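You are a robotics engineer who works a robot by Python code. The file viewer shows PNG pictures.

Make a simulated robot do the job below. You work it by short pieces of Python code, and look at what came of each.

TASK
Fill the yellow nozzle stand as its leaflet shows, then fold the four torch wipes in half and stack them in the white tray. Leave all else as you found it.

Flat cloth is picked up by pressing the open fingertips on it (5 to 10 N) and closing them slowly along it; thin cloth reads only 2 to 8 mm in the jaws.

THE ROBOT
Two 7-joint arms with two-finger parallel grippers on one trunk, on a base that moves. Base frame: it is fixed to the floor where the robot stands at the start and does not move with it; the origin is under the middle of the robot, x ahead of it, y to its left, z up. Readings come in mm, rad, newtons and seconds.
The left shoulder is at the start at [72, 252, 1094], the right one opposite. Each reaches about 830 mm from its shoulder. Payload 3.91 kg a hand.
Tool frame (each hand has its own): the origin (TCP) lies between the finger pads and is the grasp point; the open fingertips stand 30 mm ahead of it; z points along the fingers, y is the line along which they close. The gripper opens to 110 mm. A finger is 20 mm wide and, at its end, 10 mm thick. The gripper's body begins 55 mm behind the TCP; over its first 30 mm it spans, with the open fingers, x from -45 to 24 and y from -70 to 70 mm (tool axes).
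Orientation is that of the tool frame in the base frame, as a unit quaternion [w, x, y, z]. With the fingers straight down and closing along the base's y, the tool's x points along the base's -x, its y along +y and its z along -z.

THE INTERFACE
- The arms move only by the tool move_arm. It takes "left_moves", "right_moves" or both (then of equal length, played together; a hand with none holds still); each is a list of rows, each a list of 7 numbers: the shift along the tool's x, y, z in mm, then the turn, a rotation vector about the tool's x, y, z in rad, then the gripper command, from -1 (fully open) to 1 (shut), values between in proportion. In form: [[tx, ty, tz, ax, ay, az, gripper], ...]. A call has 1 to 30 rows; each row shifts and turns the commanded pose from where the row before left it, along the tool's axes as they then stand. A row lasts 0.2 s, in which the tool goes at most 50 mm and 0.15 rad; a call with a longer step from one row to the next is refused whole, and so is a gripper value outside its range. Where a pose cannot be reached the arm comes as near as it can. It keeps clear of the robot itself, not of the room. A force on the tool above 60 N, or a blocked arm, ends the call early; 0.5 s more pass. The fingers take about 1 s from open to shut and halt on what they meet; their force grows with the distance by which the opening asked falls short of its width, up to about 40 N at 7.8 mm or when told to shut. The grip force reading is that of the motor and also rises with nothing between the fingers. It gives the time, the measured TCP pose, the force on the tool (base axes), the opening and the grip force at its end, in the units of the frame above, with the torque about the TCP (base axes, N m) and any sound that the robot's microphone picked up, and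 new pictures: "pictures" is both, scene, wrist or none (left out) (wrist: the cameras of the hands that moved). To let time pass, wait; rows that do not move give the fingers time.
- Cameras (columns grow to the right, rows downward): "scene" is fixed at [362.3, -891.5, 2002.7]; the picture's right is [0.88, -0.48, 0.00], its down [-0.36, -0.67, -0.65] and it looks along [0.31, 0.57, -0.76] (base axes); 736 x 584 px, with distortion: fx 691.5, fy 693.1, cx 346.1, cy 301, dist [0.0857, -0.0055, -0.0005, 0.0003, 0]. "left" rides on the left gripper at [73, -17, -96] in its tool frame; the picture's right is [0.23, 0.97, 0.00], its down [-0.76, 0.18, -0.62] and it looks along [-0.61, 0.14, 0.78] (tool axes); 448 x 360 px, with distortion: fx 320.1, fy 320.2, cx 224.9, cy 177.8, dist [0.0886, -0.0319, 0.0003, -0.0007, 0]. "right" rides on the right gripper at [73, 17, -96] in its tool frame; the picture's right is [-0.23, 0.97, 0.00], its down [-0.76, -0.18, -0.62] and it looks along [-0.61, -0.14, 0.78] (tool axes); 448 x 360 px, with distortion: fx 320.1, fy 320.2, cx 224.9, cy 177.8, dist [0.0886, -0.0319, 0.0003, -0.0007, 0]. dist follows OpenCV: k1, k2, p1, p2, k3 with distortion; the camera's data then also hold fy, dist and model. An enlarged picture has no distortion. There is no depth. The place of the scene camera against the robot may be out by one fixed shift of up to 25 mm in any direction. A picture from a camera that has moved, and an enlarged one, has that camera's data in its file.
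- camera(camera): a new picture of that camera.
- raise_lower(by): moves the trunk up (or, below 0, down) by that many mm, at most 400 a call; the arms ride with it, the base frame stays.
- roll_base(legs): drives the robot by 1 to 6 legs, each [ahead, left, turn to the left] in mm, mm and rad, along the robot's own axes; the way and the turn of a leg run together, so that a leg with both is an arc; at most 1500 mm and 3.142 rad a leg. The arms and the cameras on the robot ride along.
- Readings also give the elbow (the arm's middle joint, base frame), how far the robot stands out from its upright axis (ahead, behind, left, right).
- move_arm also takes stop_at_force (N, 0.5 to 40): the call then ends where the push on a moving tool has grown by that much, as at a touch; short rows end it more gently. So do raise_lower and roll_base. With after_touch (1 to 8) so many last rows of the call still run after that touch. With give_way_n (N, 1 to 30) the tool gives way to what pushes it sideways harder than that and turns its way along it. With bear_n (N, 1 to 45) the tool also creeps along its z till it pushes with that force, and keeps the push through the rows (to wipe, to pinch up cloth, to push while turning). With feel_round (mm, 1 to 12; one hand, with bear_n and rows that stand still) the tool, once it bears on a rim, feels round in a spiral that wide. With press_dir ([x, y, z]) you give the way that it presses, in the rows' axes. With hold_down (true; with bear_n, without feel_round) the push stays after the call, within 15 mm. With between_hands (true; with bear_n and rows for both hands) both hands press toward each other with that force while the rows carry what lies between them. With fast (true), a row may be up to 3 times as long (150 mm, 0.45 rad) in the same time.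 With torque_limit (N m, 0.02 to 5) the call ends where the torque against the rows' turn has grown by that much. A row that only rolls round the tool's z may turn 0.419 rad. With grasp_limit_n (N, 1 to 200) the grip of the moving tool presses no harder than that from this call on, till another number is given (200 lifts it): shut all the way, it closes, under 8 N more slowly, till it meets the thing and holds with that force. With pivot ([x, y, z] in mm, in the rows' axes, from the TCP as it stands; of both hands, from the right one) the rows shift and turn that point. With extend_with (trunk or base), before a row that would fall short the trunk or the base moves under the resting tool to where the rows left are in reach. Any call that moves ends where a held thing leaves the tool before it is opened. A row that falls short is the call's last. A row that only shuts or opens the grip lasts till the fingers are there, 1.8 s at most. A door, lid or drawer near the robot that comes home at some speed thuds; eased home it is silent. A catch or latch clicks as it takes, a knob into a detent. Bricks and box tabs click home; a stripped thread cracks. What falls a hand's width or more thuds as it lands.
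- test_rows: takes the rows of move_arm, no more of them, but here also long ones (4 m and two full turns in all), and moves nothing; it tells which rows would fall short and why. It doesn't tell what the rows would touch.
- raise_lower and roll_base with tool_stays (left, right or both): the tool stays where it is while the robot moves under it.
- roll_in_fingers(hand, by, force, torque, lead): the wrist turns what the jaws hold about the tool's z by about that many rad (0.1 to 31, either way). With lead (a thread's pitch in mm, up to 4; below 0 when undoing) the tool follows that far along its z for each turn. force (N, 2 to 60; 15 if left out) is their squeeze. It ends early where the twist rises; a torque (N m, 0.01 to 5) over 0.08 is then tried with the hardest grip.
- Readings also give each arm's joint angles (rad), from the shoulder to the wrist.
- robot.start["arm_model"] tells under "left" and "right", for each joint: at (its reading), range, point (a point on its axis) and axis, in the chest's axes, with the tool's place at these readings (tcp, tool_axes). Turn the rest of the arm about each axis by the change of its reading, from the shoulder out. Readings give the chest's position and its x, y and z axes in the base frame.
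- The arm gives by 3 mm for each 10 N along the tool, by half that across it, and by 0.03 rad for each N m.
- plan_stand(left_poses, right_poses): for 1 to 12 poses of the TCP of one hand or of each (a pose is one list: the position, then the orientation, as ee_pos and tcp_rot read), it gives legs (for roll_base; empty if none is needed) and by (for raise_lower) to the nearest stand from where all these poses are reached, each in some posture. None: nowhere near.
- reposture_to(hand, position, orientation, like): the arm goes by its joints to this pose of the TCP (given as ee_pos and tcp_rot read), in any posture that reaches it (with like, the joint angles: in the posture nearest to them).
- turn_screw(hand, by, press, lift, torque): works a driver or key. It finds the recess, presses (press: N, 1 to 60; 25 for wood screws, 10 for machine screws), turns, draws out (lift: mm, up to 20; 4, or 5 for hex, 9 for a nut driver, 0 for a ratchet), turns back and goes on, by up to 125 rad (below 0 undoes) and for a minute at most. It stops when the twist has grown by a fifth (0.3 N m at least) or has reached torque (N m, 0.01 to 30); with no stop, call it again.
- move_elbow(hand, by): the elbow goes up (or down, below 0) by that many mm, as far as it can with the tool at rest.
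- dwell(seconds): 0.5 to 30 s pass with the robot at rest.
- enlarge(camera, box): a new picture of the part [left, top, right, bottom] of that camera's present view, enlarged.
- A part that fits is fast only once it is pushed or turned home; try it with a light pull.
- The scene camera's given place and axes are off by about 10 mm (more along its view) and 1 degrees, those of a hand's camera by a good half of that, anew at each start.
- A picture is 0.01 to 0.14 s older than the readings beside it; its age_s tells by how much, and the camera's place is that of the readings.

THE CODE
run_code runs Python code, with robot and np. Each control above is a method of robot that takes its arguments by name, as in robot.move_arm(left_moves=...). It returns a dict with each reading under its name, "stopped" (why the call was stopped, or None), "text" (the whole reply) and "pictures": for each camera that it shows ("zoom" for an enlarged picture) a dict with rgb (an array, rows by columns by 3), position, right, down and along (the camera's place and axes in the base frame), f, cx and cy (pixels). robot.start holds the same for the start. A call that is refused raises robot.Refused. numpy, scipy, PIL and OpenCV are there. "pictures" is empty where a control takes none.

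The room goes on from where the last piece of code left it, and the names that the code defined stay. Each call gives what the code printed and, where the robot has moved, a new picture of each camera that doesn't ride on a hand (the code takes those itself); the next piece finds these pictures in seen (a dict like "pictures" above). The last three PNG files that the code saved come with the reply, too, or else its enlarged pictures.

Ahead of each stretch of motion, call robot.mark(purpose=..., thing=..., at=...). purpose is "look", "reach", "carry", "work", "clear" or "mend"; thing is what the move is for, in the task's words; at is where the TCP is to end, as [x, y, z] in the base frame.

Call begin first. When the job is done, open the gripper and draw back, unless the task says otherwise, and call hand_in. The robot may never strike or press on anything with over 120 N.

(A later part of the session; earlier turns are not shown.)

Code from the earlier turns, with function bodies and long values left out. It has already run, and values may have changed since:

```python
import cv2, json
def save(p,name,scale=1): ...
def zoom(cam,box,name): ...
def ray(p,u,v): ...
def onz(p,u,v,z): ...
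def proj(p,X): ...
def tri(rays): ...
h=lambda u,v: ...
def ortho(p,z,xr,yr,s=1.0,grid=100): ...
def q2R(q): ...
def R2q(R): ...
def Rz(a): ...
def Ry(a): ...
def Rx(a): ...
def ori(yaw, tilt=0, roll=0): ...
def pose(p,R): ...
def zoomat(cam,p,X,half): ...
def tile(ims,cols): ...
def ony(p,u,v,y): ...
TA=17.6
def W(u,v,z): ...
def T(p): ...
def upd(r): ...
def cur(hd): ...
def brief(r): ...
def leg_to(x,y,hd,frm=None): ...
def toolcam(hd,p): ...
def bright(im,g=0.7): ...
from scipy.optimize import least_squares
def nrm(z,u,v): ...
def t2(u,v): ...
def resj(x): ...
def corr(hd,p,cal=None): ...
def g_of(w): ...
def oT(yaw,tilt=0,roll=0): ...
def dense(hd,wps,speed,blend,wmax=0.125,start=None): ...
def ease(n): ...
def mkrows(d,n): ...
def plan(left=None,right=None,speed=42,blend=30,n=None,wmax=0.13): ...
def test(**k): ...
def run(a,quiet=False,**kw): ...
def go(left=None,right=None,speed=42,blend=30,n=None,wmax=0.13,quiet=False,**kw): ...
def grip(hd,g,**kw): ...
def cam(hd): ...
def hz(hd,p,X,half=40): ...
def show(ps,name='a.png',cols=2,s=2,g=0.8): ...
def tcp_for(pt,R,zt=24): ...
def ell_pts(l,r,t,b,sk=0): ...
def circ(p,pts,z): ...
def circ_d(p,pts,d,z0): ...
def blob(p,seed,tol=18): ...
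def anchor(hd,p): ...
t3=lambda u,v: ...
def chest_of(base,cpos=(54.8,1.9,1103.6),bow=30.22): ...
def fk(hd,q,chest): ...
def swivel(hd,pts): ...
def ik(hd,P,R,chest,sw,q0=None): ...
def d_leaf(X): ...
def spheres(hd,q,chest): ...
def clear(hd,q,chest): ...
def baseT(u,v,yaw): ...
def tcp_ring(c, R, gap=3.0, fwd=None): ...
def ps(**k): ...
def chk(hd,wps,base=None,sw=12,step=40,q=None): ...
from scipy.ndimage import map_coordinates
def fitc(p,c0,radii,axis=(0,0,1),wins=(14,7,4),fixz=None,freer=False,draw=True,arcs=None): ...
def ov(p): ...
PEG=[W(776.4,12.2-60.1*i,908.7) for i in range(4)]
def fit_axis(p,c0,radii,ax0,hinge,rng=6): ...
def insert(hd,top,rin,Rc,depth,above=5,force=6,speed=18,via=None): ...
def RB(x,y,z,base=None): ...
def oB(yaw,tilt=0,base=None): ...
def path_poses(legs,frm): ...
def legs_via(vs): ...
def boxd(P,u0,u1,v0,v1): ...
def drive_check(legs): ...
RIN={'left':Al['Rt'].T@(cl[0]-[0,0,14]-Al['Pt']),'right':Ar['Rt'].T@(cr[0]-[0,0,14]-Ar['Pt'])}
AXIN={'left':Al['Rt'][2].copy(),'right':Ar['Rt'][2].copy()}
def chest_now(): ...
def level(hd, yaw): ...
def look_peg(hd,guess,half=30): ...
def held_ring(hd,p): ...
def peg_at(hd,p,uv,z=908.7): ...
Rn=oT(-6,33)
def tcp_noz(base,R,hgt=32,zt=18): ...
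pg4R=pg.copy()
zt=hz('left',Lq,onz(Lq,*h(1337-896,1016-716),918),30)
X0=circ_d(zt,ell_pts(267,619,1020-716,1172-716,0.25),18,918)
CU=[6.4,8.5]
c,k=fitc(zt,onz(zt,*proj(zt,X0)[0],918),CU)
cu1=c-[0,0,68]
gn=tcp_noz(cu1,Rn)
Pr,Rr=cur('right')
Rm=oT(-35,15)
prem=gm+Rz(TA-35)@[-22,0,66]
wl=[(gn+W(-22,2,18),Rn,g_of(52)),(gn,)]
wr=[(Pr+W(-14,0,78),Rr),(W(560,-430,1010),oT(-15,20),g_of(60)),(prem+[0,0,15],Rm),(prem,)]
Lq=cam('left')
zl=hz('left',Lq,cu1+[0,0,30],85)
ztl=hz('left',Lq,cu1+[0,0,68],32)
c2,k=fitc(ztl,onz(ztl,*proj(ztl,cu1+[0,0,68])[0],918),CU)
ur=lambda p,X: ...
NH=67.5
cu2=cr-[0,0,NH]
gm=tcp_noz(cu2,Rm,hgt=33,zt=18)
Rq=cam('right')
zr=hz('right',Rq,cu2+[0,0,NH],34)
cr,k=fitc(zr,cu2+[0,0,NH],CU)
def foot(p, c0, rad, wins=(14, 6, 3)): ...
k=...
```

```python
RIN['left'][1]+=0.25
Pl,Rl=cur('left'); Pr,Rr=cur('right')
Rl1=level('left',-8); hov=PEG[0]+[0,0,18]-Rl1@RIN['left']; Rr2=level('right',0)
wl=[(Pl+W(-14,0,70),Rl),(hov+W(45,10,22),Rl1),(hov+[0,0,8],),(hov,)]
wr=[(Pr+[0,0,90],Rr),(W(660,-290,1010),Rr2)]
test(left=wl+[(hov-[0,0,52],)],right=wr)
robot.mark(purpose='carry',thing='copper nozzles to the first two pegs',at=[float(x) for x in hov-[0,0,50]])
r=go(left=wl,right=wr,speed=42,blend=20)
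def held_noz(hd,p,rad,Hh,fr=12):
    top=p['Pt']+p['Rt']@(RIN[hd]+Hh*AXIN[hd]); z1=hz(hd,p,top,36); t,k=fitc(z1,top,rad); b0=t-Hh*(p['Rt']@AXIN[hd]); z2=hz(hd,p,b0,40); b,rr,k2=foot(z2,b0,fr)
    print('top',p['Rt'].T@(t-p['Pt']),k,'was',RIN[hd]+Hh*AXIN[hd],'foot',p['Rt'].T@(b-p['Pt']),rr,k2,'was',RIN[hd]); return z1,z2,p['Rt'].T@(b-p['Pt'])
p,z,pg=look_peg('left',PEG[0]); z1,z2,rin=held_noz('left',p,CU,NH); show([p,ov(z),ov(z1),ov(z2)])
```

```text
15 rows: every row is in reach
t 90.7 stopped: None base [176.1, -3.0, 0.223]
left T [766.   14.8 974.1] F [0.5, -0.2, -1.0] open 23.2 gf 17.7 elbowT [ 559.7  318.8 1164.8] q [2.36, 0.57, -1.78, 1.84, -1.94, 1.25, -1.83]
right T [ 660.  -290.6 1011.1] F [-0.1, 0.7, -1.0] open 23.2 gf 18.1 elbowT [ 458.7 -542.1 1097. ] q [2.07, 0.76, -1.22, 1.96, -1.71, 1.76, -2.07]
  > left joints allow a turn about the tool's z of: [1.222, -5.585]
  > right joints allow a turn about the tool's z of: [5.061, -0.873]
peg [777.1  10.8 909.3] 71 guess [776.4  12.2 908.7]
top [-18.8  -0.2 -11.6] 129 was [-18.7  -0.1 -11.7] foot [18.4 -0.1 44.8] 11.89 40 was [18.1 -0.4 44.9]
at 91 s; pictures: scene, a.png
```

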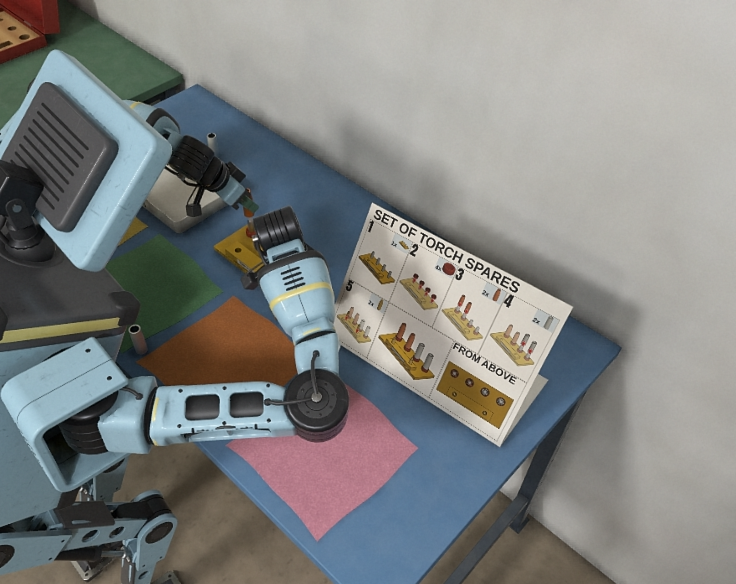

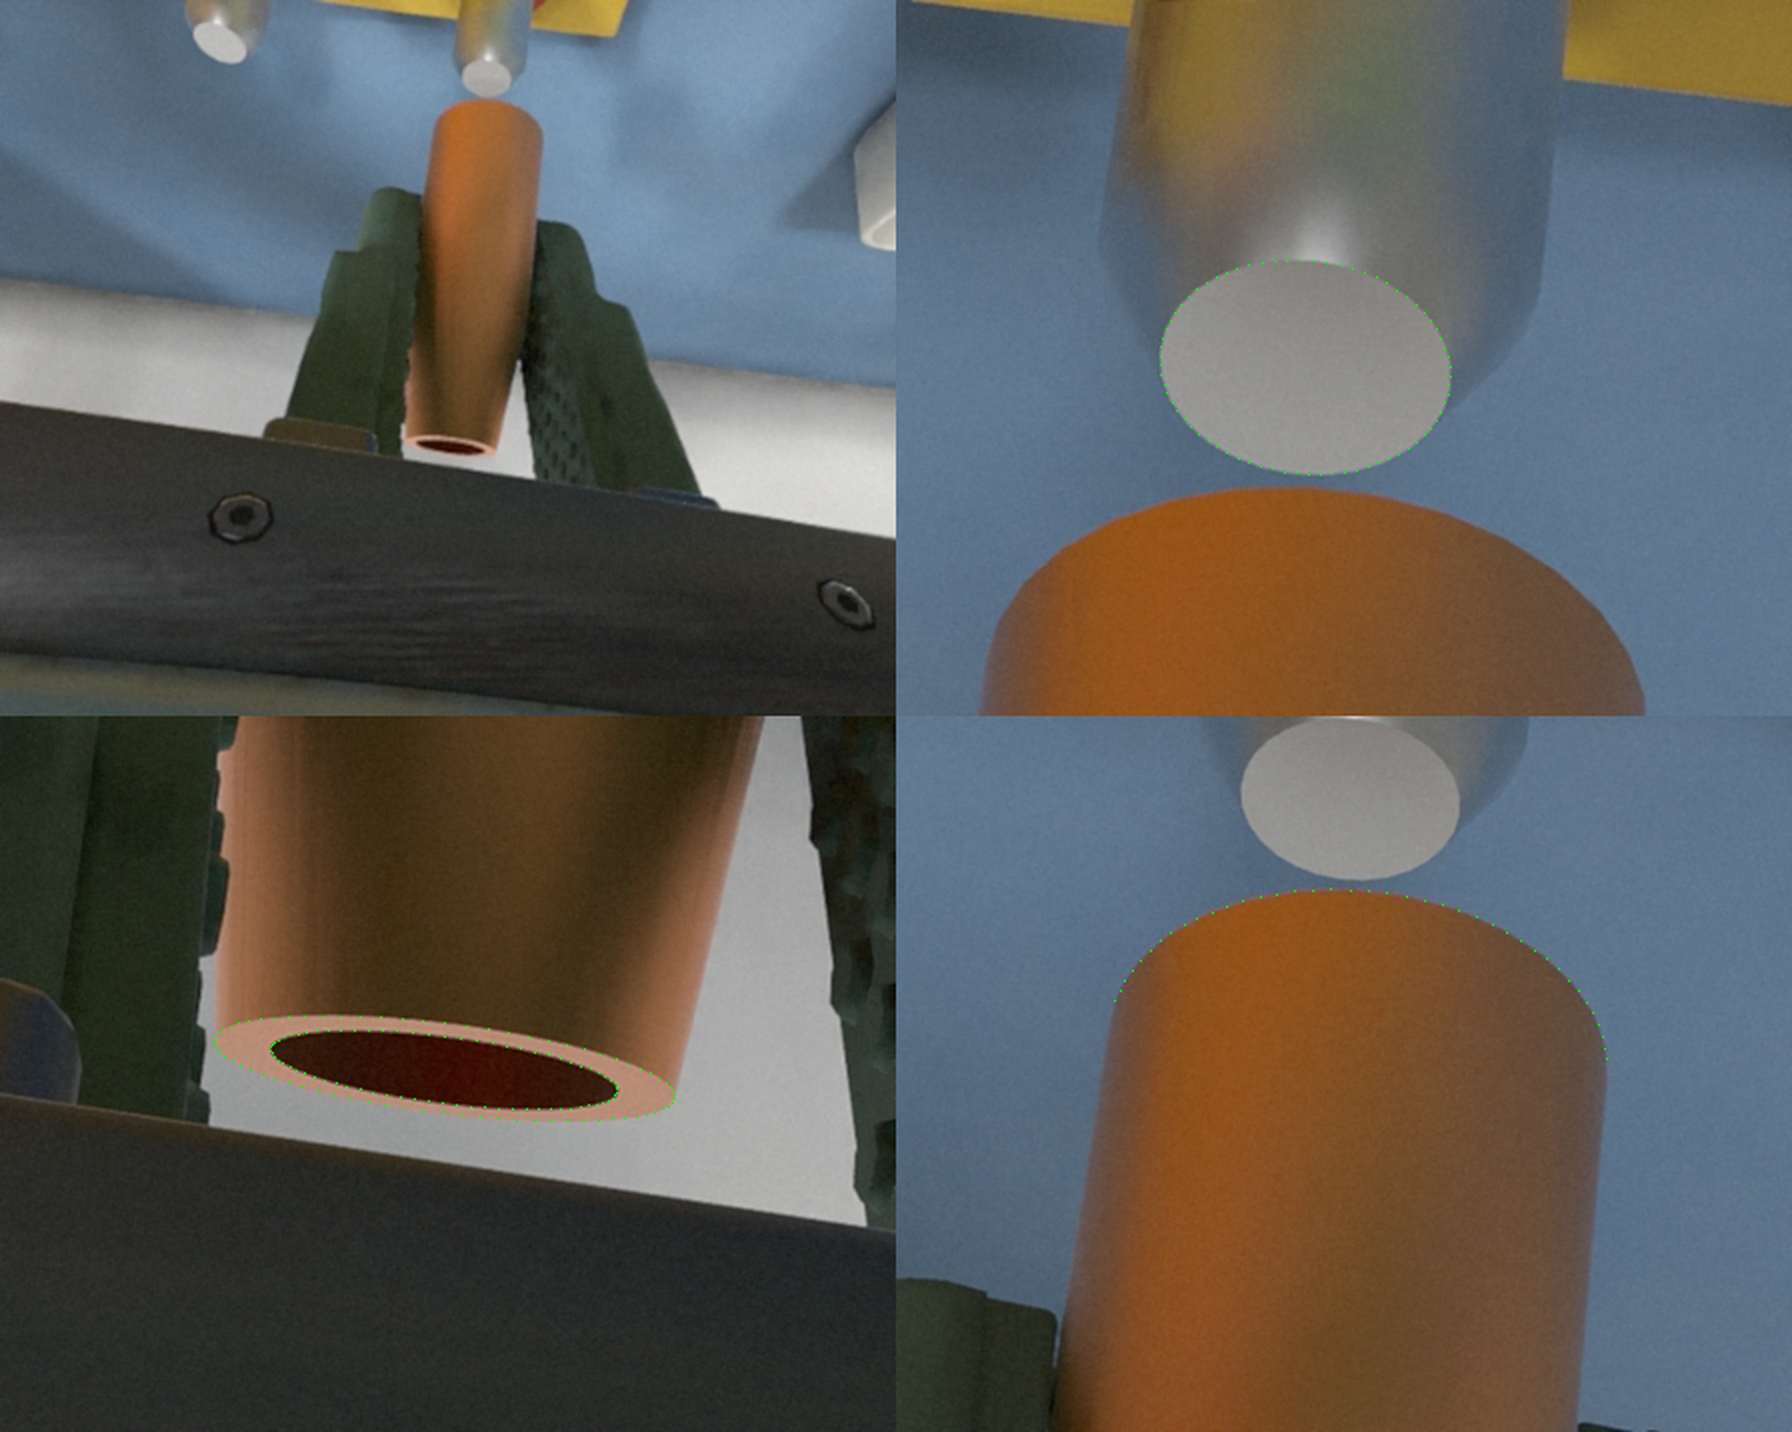

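```python
anchor('left',p); RIN['left']=rin; pg1L=pg.copy()
Lq=insert('left',pg,rin,p['Rt'],32,speed=10)
show([Lq,hz('left',Lq,Lq['Pt']+Lq['Rt']@rin,50)])
```

```text
off at mouth [0.7 0.6 4.8]
t 94.1 stopped: stopped in row 8 (left hand): the force on the tool changed by as much as was asked; the commanded pose now lies on the row's line, as far along as the tool got base [176.1, -3.0, 0.223]
left T [767.6  12.7 925.7] F [-0.2, 0.1, -0.5] open 23.2 gf 17.5 elbowT [ 565.6  314.6 1140. ] q [2.27, 0.56, -1.82, 1.83, -2.04, 1.21, -1.78]
right T [ 660.  -291.  1010.7] F [0.0, 0.7, -0.9] open 23.2 gf 17.9 elbowT [ 458.7 -542.1 1097. ] q [2.07, 0.75, -1.22, 1.96, -1.71, 1.76, -2.07]
  > left joints allow a turn about the tool's z of: [1.396, -5.585]
  > stopped in row 8 (left hand): the force on the tool changed by as much as was asked; the commanded pose now lies on the row's line, as far along as the tool got
ended at [  0.   -0.  -31.6] wanted -32
at 94 s; pictures: scene, a.png
```

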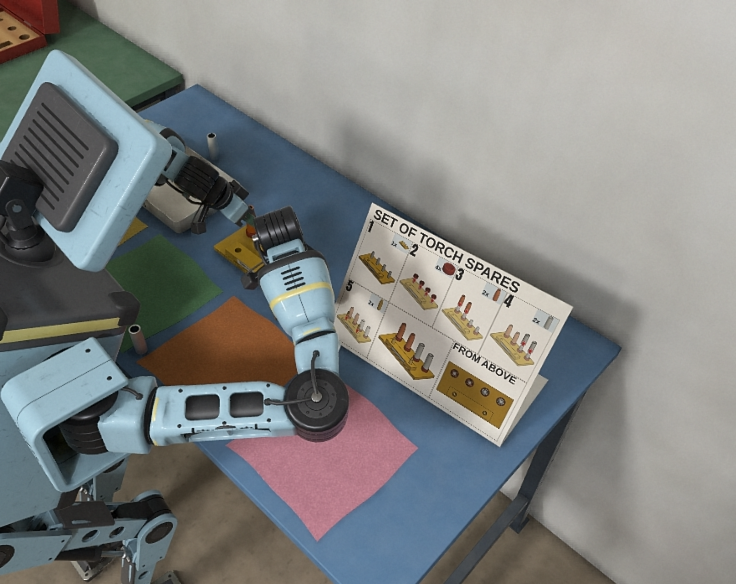

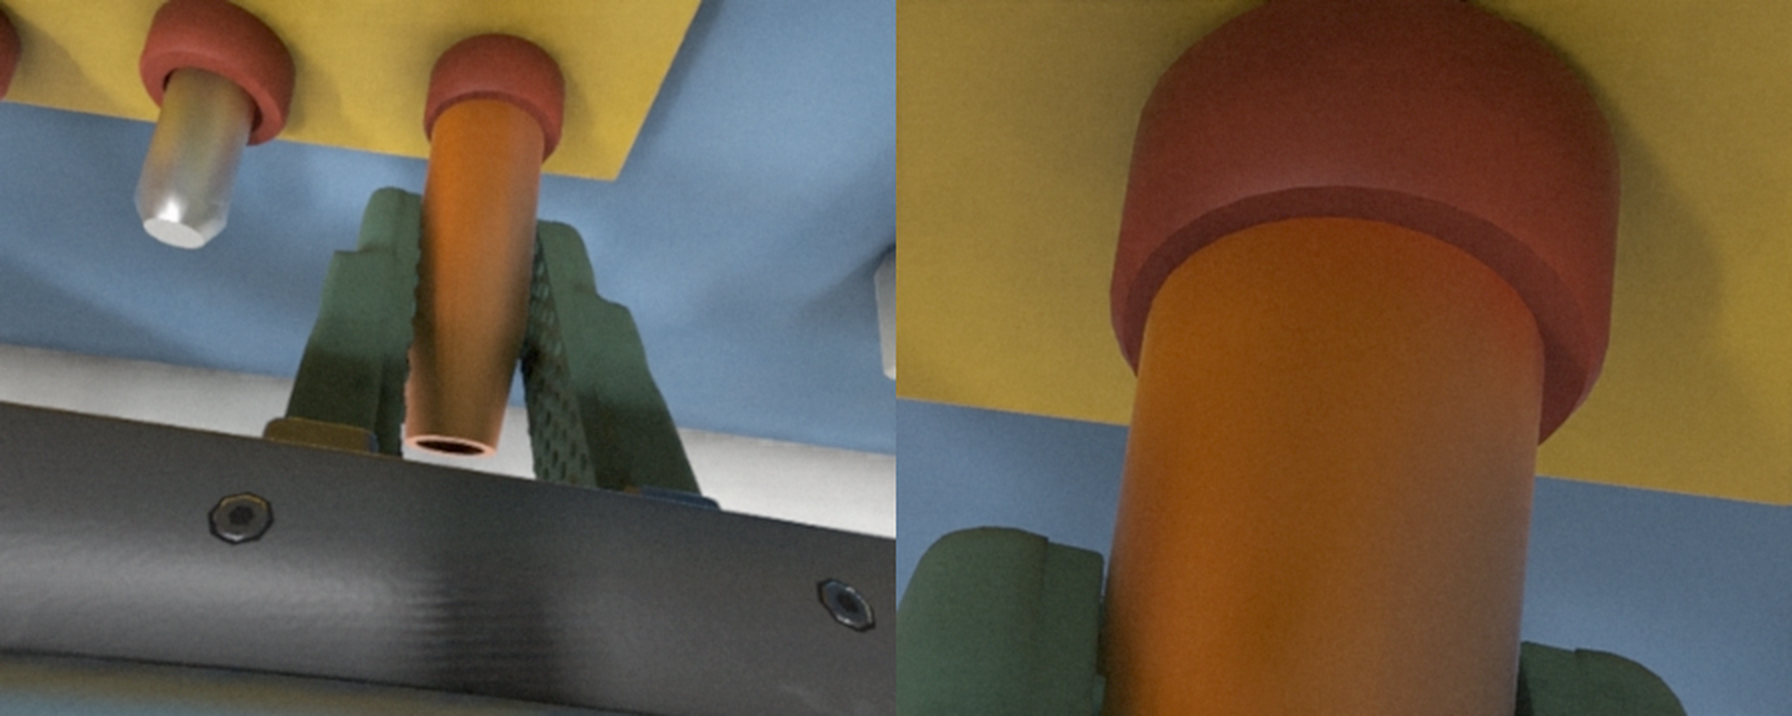

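```python
Pl,Rl=cur('left'); Pr,Rr=cur('right')
gr1=W(906,315,850); Rn=oT(8,22); gn=tcp_noz(gr1,Rn,33); pre=gn+Rz(TA+8)@[-32,0,62]
wl=[(Pl+W(-12,0,66),Rl),(W(800,160,1000),oT(0,26),g_of(60)),(pre,Rn)]
PEGR=[pg4R+(q-PEG[3]) for q in PEG]; Rr2=level('right',10); hov=PEGR[1]+[0,0,26]-Rr2@RIN['right']
wr=[(Pr+W(25,35,0),None),(hov+W(-15,-50,22),Rr2),(hov,)]
test(left=wl+[(gn,)]); test(right=wr[:1]); chk('right',wr+[(hov-[0,0,60],)],None,sw=-8,step=100)
robot.mark(purpose='clear',thing='copper nozzle on the first peg',at=[float(x) for x in wl[0][0]])
grip('left',g_of(42),quiet=True)
robot.mark(purpose='carry',thing='copper nozzle to the second peg (left hand reaches for the grey nozzle)',at=[float(x) for x in hov-[0,0,58]])
a=plan(left=wl,right=wr,speed=36,blend=18); print(robot.test_rows(**a)['text'])
dl=dense('left',wl,36,18); dr=dense('right',wr,36,18); print('hand gap',np.linalg.norm(dl['P']-dr['P'],axis=1)[::40])
r=run(a)
p,z,pg=look_peg('right',PEGR[1]); z1,z2,rin=held_noz('right',p,CU,NH); Lq=cam('left'); zl=hz('left',Lq,gr1+[0,0,66],45); show([p,ov(z),ov(z2),zl])
```

```text
13 rows: every row is in reach
2 rows: every row is in reach
[ 660.  -291.  1010.7] 0 (85, 396, 166) [2.15, 0.77, -1.33, 1.96, -1.67, 1.69, -2.06]
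[ 703.  -217.8 1011.2] 0 (85, 353, 167) [2.15, 0.52, -1.34, 1.74, -1.72, 1.69, -2.07]
[ 739.2 -140.7 1012.4] 0 (108, 317, 168) [2.16, 0.28, -1.35, 1.48, -1.75, 1.66, -2.17]
[ 770.3  -64.4 1000.7] 0 (155, 285, 157) [2.16, 0.03, -1.37, 1.17, -1.8, 1.61, -2.28]
[777.1 -42.  931.1] 0 (149, 279, 87) [2.06, -0.03, -1.43, 1.11, -1.87, 1.5, -2.27]
every row is in reach
hand gap [333.2 296.7 277.3 287.8 299.  310.2 321.1 331.4 342.  353.  364.2]
t 97.7 stopped: None base [176.1, -3.0, 0.223]
left T [868.6 309.3 963.3] F [0.3, -0.3, -0.3] open 59.3 gf 0.1 elbowT [ 509.   407.3 1137. ] q [2.31, 0.88, -1.78, 1.27, -1.66, 1.25, -2.51]
right T [776.7 -41.9 990.9] F [0.0, 0.8, -1.1] open 23.2 gf 19.2 elbowT [ 548.5 -294.7 1113.1] q [2.13, -0.05, -1.35, 1.07, -1.84, 1.6, -2.31]
  > left joints allow a turn about the tool's z of: [0.349, -5.411]
  > right joints allow a turn about the tool's z of: [5.585, -0.698]
peg [779.1 -41.7 913.2] 67 guess [781.4 -41.2 914.4]
top [ -8.7   0.1 -15.1] 137 was [ -8.6  -0.  -15.1] foot [ 8.4  0.2 50.2] 11.79 40 was [ 9. -0. 50.]
at 98 s; pictures: scene, a.png
```

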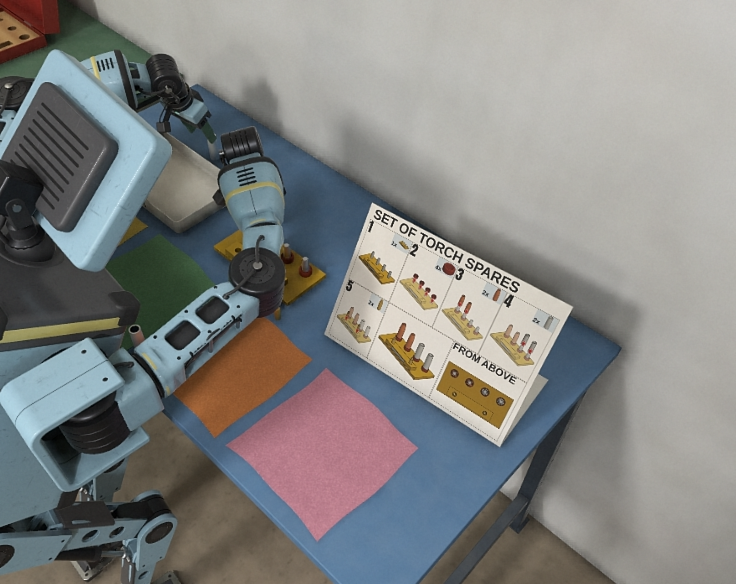

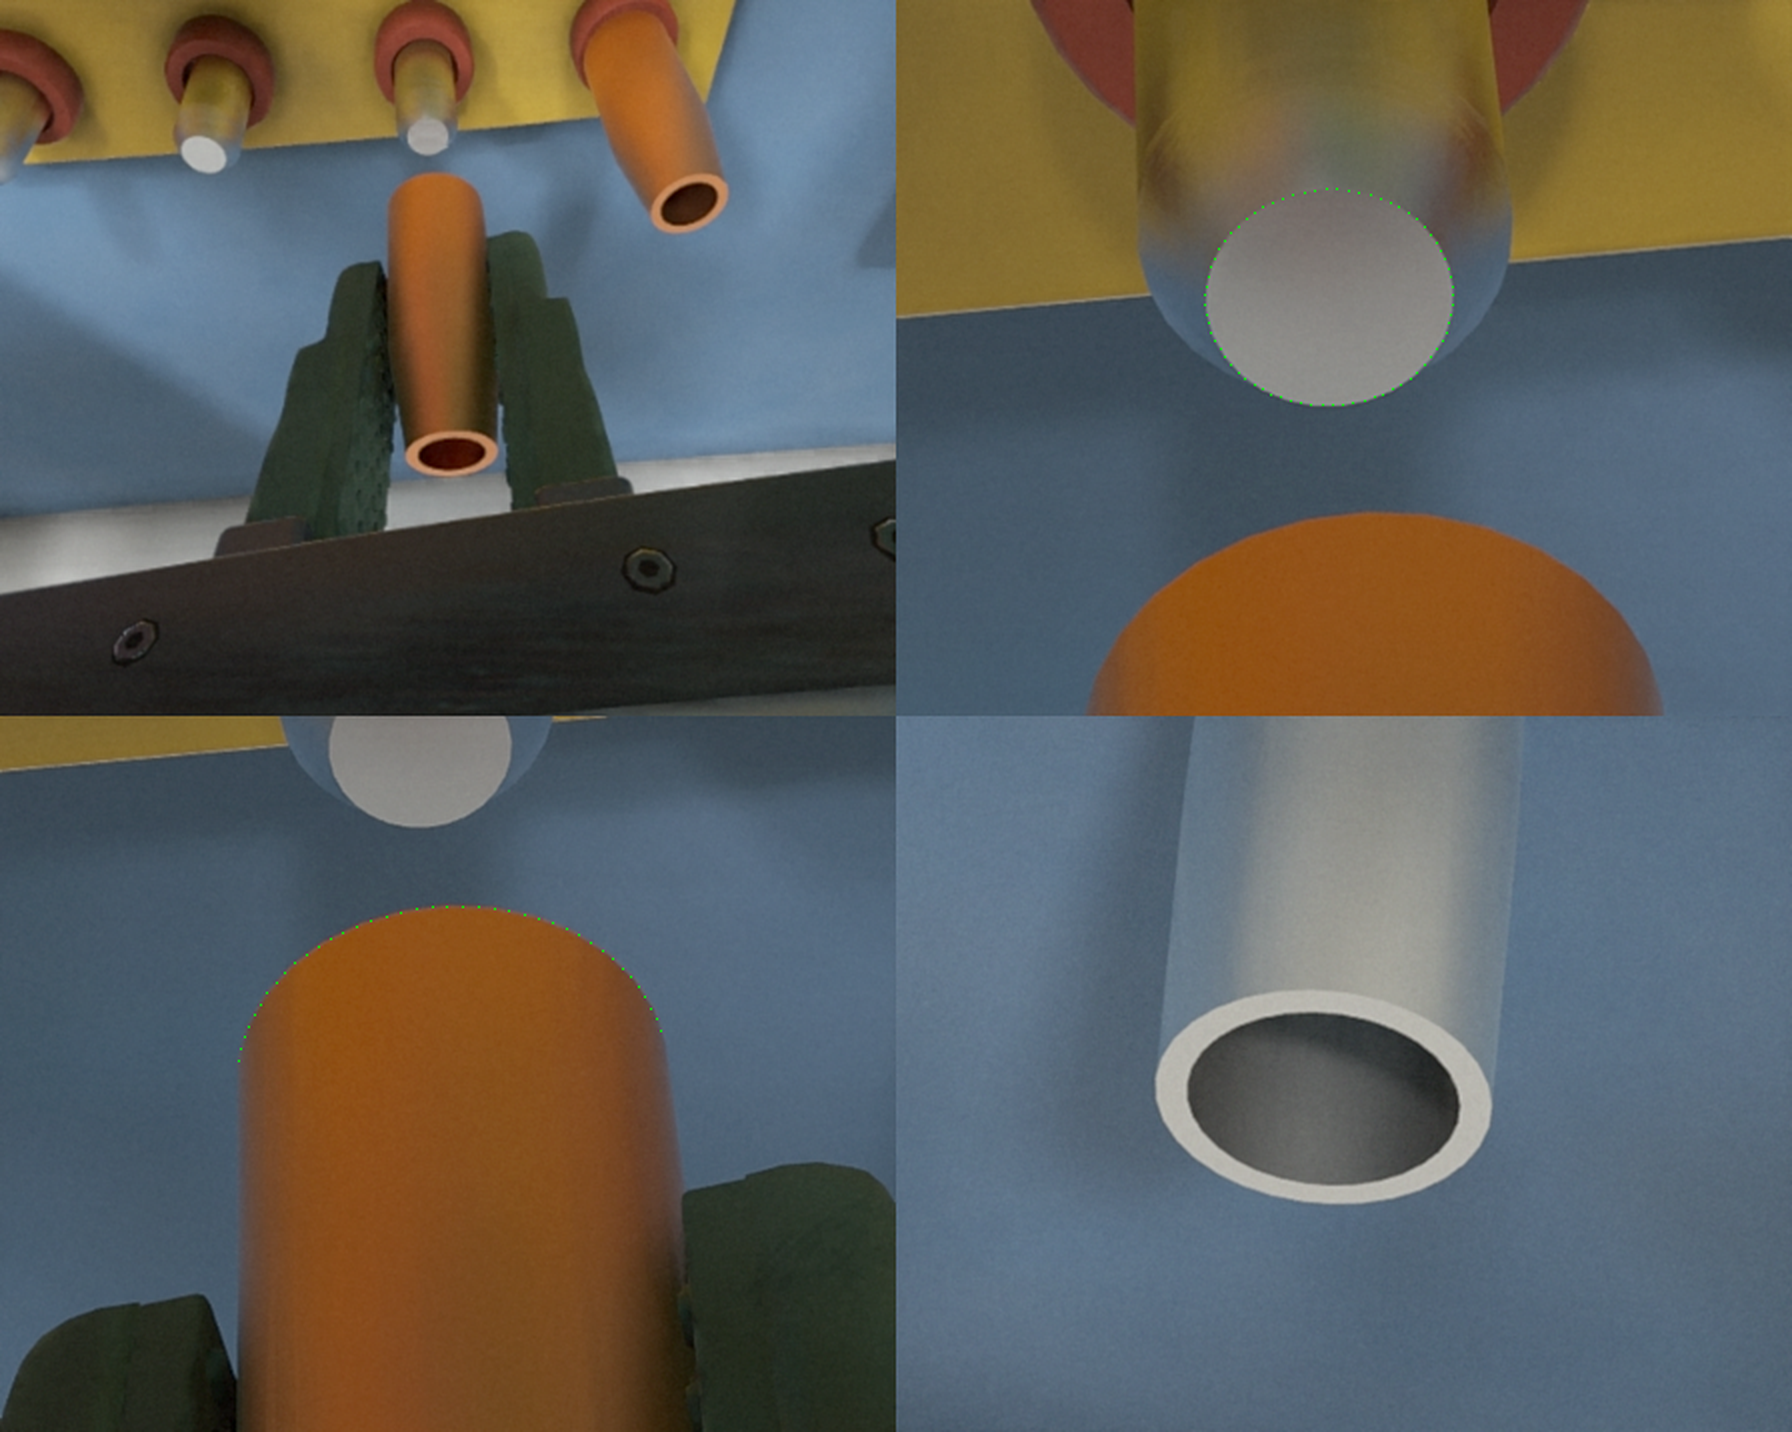

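```python
anchor('right',p); RIN['right']=(rin+RIN['right'])/2; pg2R=pg.copy()
Rq=insert('right',pg,RIN['right'],p['Rt'],32,speed=12)
Lq=cam('left'); zl=hz('left',Lq,gr1+[0,0,66],45)
np.set_printoptions(precision=2,suppress=True)
X0=circ(zl,ell_pts(1156-896,1492-896,989-716,1204-716,0.1),917.5); print(T(X0[0]),X0[1])
c,rr,k=fitc(zl,X0[0],[X0[1]/2*0.81,X0[1]/2],fixz=917.5,freer=True); print(T(c),rr,k)
zb=hz('left',Lq,c-[0,0,NH],35); b,r_,k=foot(zb,c-[0,0,NH],12,wins=(25,8,3)); print(T(b),r_,k)
np.set_printoptions(precision=1,suppress=True)
show([Rq,hz('right',Rq,Rq['Pt']+Rq['Rt']@RIN['right'],50),ov(zl),ov(zb)])
```

```text
off at mouth [ 0.2 -0.   4.8]
t 101.3 stopped: stopped in row 8 (right hand): the force on the tool changed by as much as was asked; the commanded pose now lies on the row's line, as far along as the tool got base [176.1, -3.0, 0.223]
left T [868.  309.  962.9] F [0.4, -0.1, -0.1] open 59.3 gf 0.1 elbowT [ 509.   407.3 1137. ] q [2.3, 0.89, -1.78, 1.27, -1.66, 1.25, -2.51]
right T [773.9 -42.1 932.6] F [0.2, 0.9, 0.6] open 23.2 gf 18.0 elbowT [ 549.2 -302.2 1080.9] q [2.04, -0.03, -1.41, 1.13, -1.89, 1.52, -2.27]
  > right joints allow a turn about the tool's z of: [5.585, -0.698]
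  > stopped in row 8 (right hand): the force on the tool changed by as much as was asked; the commanded pose now lies on the row's line, as far along as the tool got
ended at [ -0.5   0.2 -31.4] wanted -32
[907.67 314.17 917.5 ] 22.611518529019616
[908.17 314.58 917.5 ] [ 9.12 11.25] 144
[907.88 314.56 850.  ] 11.96 40
at 101 s; pictures: scene, a.png
```

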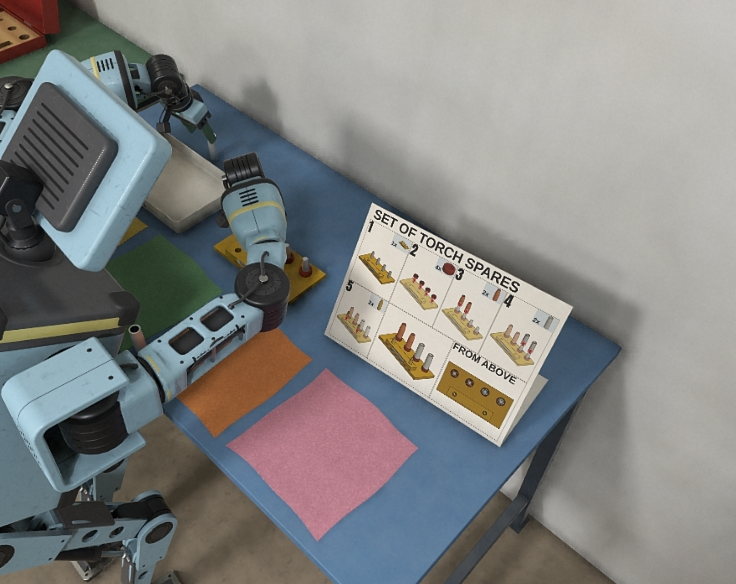

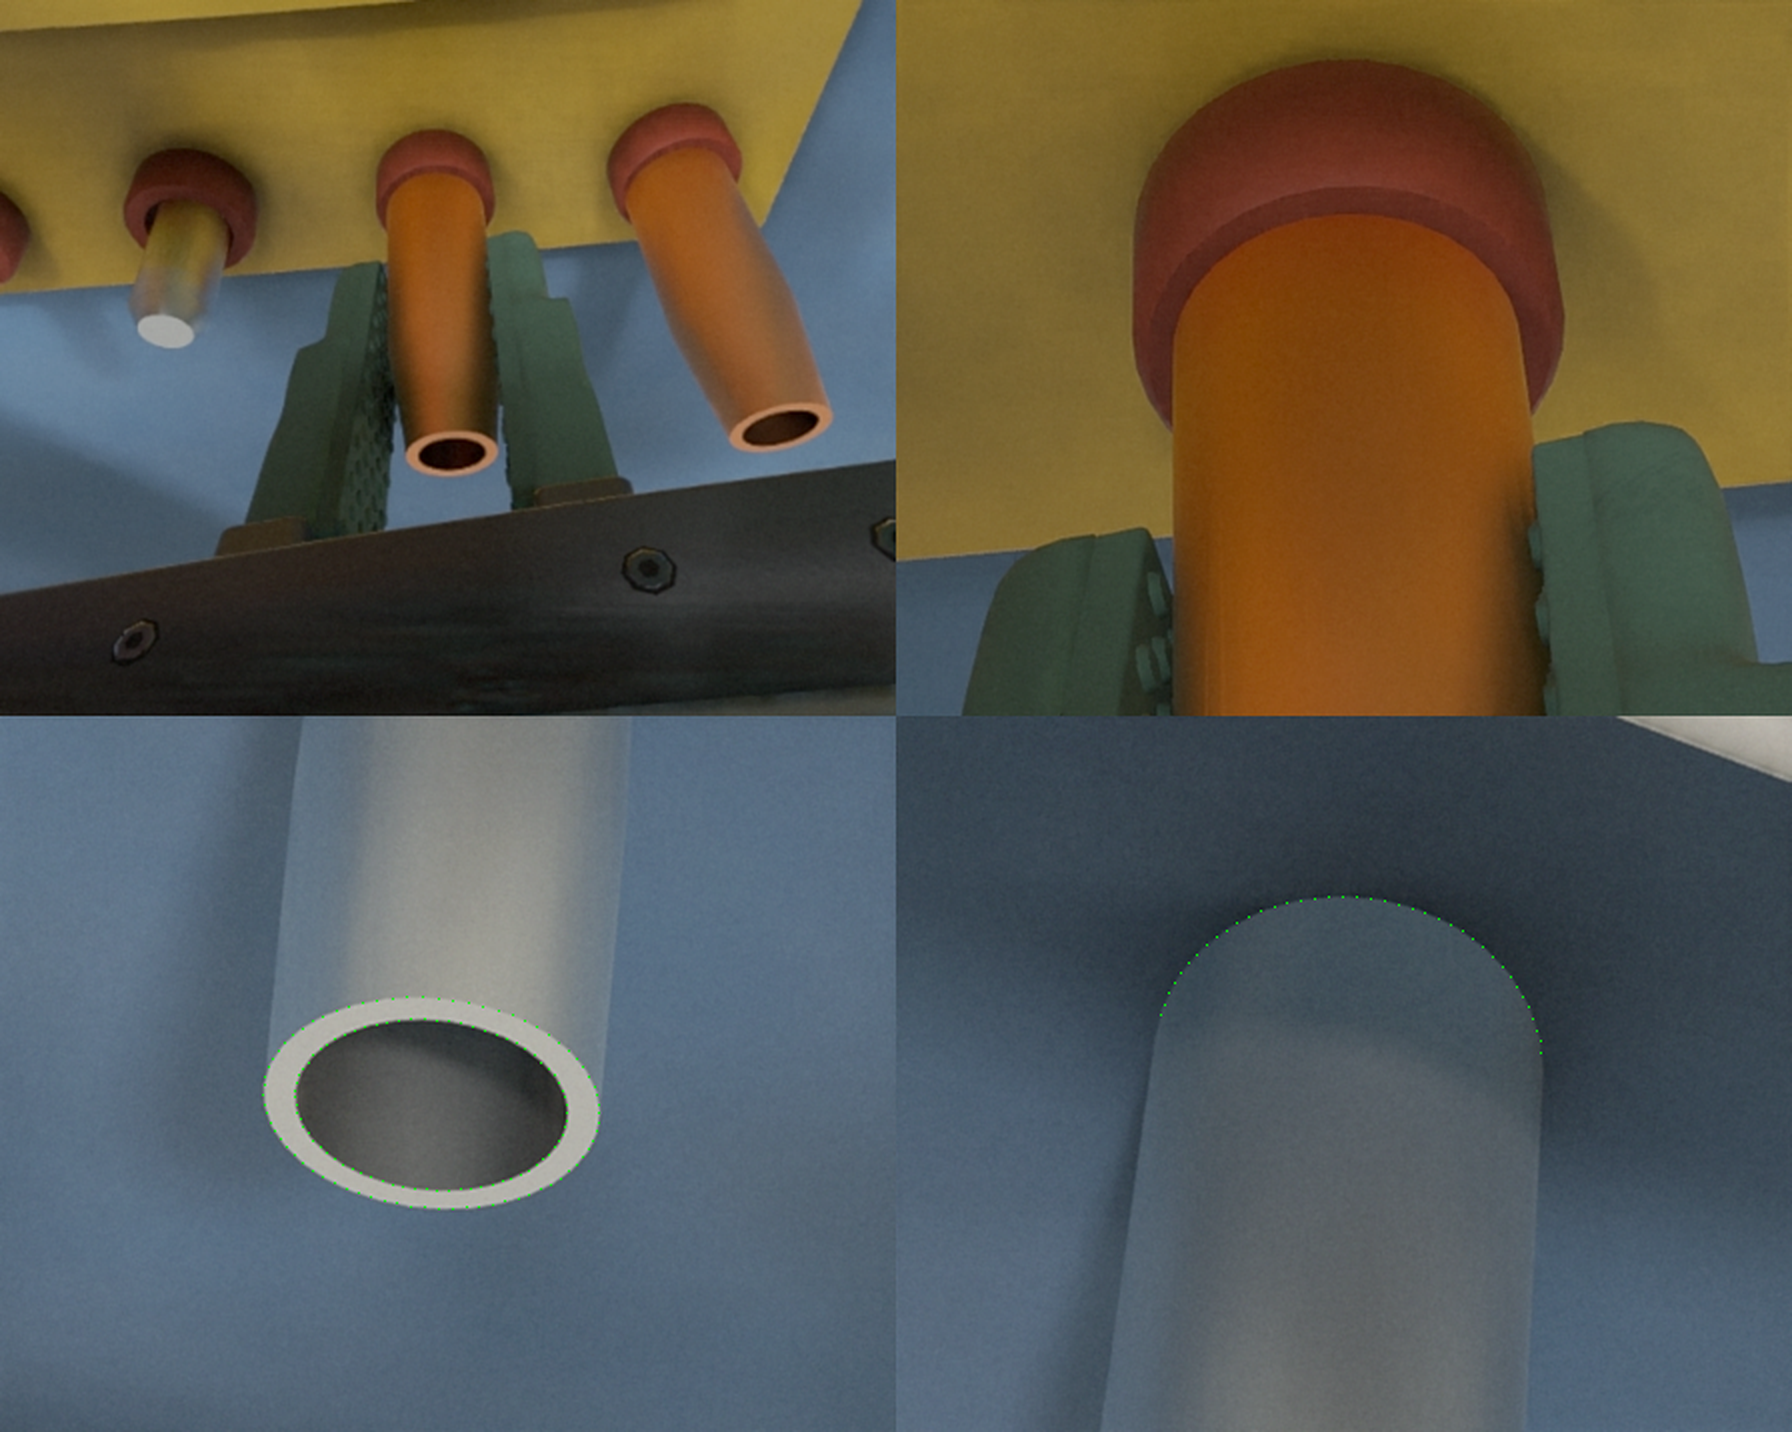

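```python
GY=[9.1,11.25]; c,k=fitc(zl,c,GY); gr1=c-[0,0,NH]; anchor('left',zl); print(T(gr1))
gn=tcp_noz(gr1,Rn,33); Pr,Rr=cur('right')
wl=[(gn+Rz(TA+8)@[-8,0,26],Rn,g_of(48)),(gn,)]
wr=[(Pr+W(-8,-2,62),Rr),(RB(385,-190,1005),oB(12,15),g_of(60))]
test(left=wl,right=wr)
robot.mark(purpose='clear',thing='copper nozzle on the second peg',at=[float(x) for x in wr[0][0]])
grip('right',g_of(42),quiet=True)
robot.mark(purpose='reach',thing='grey nozzle behind the tray',at=[float(x) for x in gn])
r=go(left=wl,right=wr,speed=40,blend=14)
def grab_noz(hd,top,rad,Hh,fr=12,hgt=33,lim=20):
    p=cam(hd); z=hz(hd,p,top,40); t,k=fitc(z,top,rad); o=z['Rt'].T@(t-[0,0,Hh-hgt]-z['Pt']); print('before grip',o,k)
    if abs(o[1])>2.5 or abs(o[0])>4: show([p,ov(z)]); return False
    r=grip(hd,1,grasp_limit_n=lim,quiet=True); print('opening',r[hd+'_opening'],r[hd+'_gripper_force'],r[hd+'_force'])
    p=cam(hd); z1=hz(hd,p,t,40); t,k=fitc(z1,t,rad); z2=hz(hd,p,t-[0,0,Hh],40); b,rr,k2=foot(z2,t-[0,0,Hh],fr)
    print(hd,T(t),k,T(b),rr,k2); anchor(hd,p); RIN[hd]=p['Rt'].T@((t-[0,0,Hh]+b)/2-p['Pt']); AXIN[hd]=p['Rt'][2].copy(); print(RIN[hd]); show([p,ov(z1),ov(z2)]); return True
ok=grab_noz('left',c,GY,NH)
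```

```text
[908.1 314.6 850.1]
11 rows: every row is in reach
t 104.7 stopped: None base [176.1, -3.0, 0.223]
left T [901.3 313.6 899.4] F [0.3, 0.1, -0.3] open 47.1 gf 0.0 elbowT [ 532.9  380.6 1106.1] q [2.16, 0.78, -1.77, 1.06, -1.65, 1.12, -2.6]
right T [ 534.9 -277.4 1004.2] F [0.0, 0.7, -0.1] open 58.9 gf 0.0 elbowT [ 422.1 -574.5 1107.9] q [2.1, 0.9, -1.22, 2.4, -1.55, 1.74, -1.87]
  > left joints allow a turn about the tool's z of: [0.349, -5.585]
  > right joints allow a turn about the tool's z of: [4.887, -1.047]
before grip [ 0.6 -0.2 17.2] 143
opening 23.2 20.0 [0.5, 0.0, -0.2]
left [908.  313.9 917.6] 133 [907.6 313.9 850.1] 11.92 40
[13.2 -0.3 47.7]
at 106 s; pictures: scene, a.png
```

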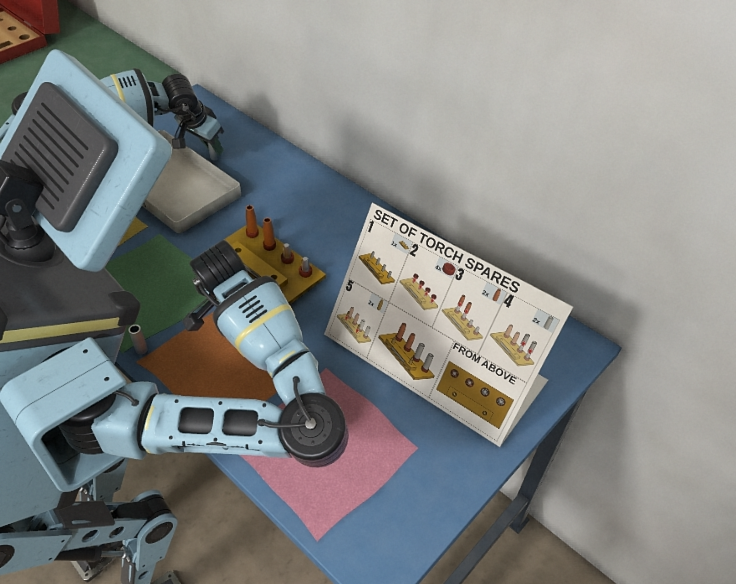

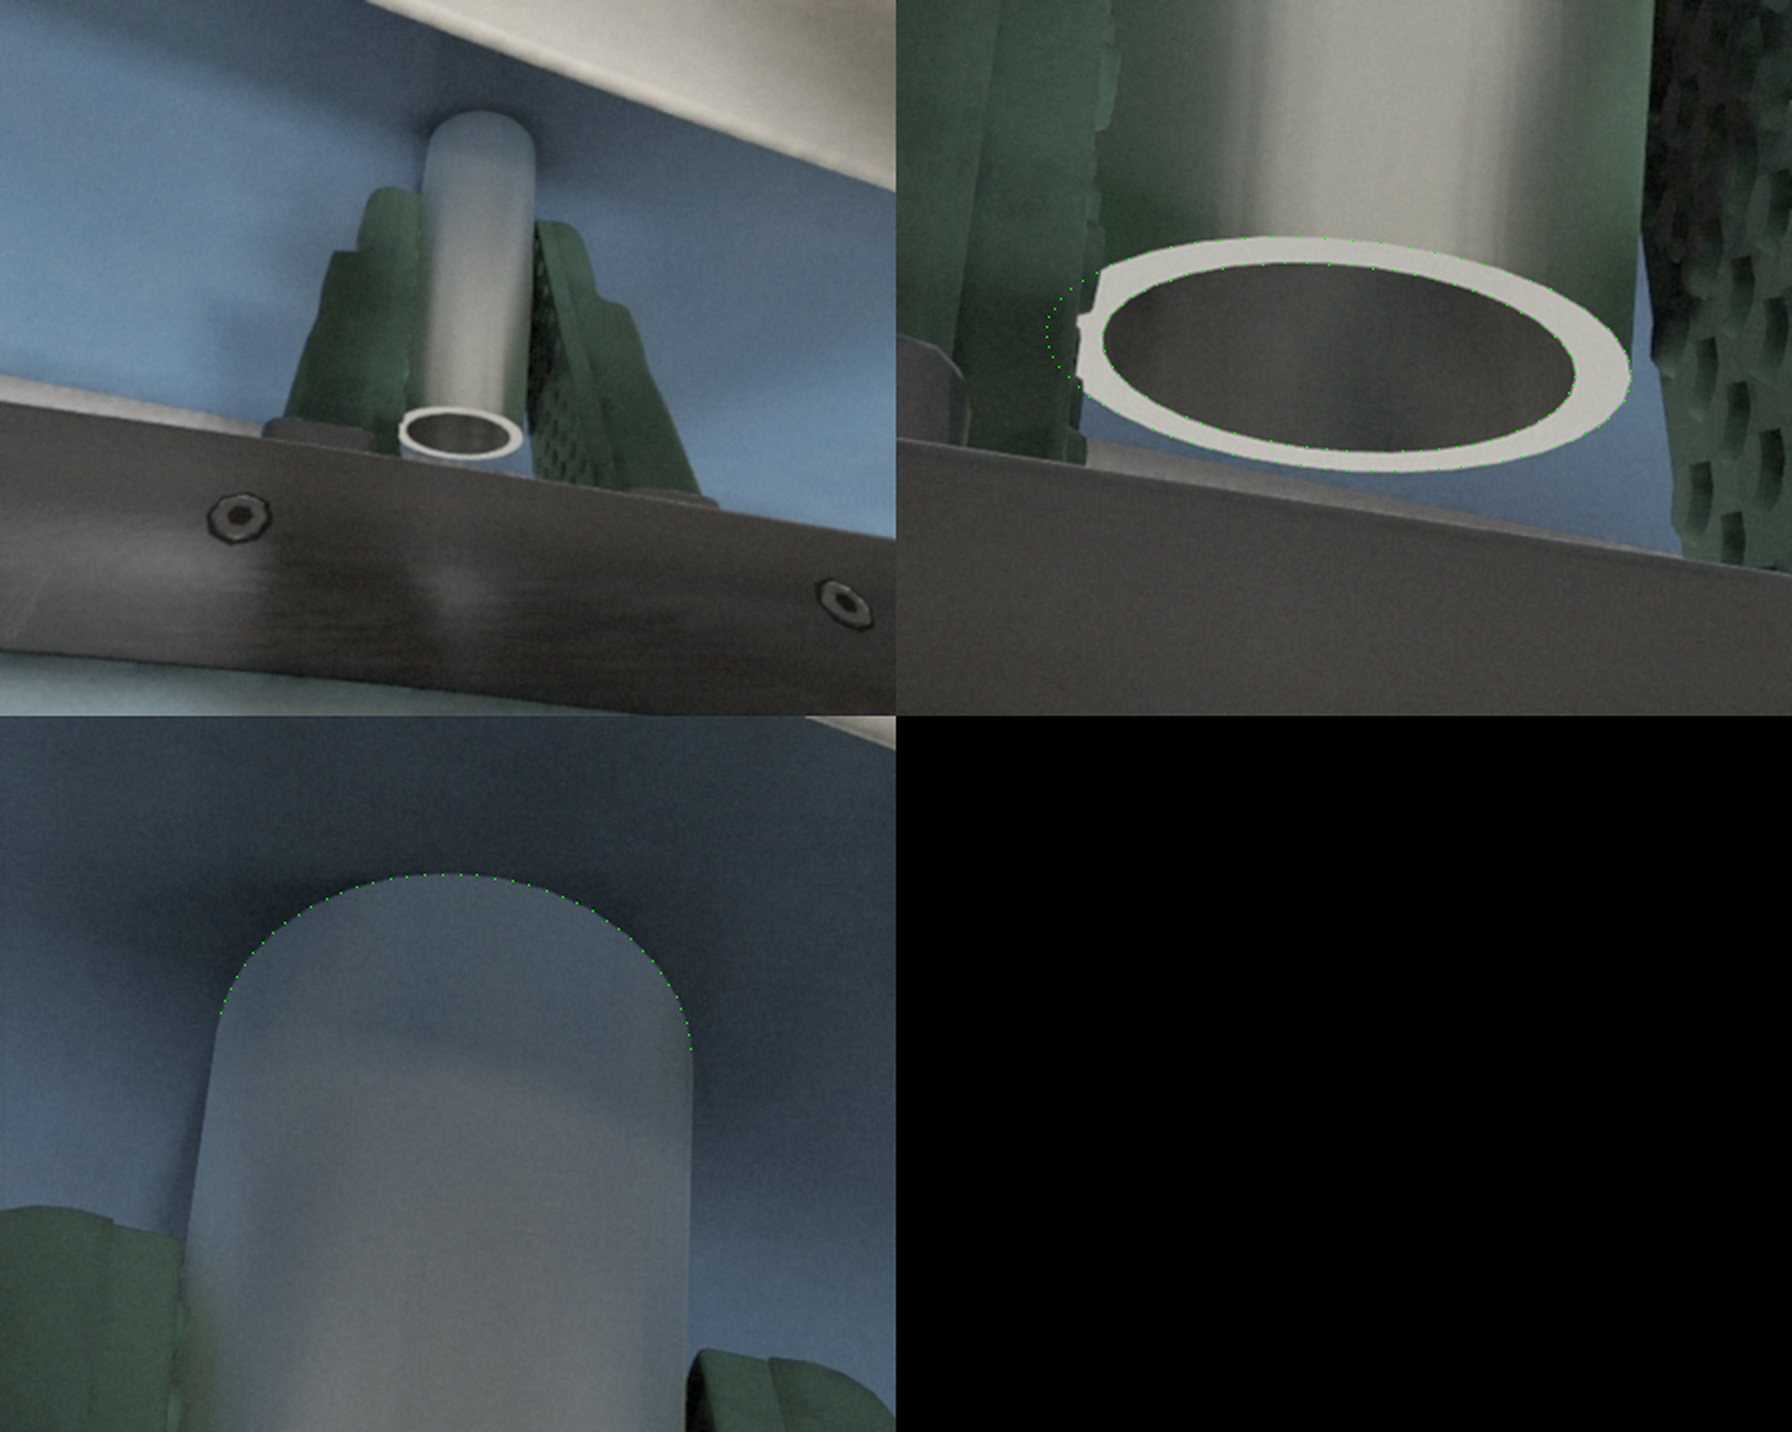

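```python
Pl,Rl=cur('left'); Rl3=level('left',-12); hov=PEG[2]+[0,0,24]-Rl3@RIN['left']
wl=[(Pl+W(-10,-10,105),Rl),(hov+W(10,110,45),Rl3),(hov+W(0,10,42),),(hov,)]
test(left=wl+[(hov-[0,0,58],)]); d=dense('left',wl,42,18); print([(round(T(q)[1]),round(q[2]-49)) for q in d['P'][200::20]])
robot.mark(purpose='carry',thing='grey nozzle to the third peg',at=[float(x) for x in hov-[0,0,56]])
r=go(left=wl,speed=42,blend=18)
p,z,pg=look_peg('left',PEG[2]); z1,z2,rin=held_noz('left',p,GY,NH); show([p,ov(z),ov(z1),ov(z2)])
```

```text
17 rows: every row is in reach
[(136, 968), (109, 970), (82, 972), (56, 974), (29, 976), (2, 977), (-26, 977), (-54, 976), (-83, 975), (-100, 961), (-107, 933)]
t 109.6 stopped: None base [176.1, -3.0, 0.223]
left T [ 771.9 -106.7  981.8] F [0.4, 0.1, -1.2] open 23.2 gf 19.4 elbowT [ 585.   193.2 1170. ] q [2.34, 0.18, -1.73, 1.4, -1.66, 1.32, -2.02]
right T [ 534.8 -277.8 1004. ] F [0.0, 0.9, -0.3] open 58.9 gf 0.1 elbowT [ 422.1 -574.5 1107.9] q [2.1, 0.9, -1.22, 2.4, -1.55, 1.74, -1.87]
  > left joints allow a turn about the tool's z of: [0.873, -5.061]
peg [ 777.7 -108.7  909. ] 72 guess [ 776.4 -108.   908.7]
top [-12.4  -0.2 -14.6] 131 was [-12.2  -0.3 -14.8] foot [13.4 -0.1 47.7] 11.9 40 was [13.2 -0.3 47.7]
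at 110 s; pictures: scene, a.png
```

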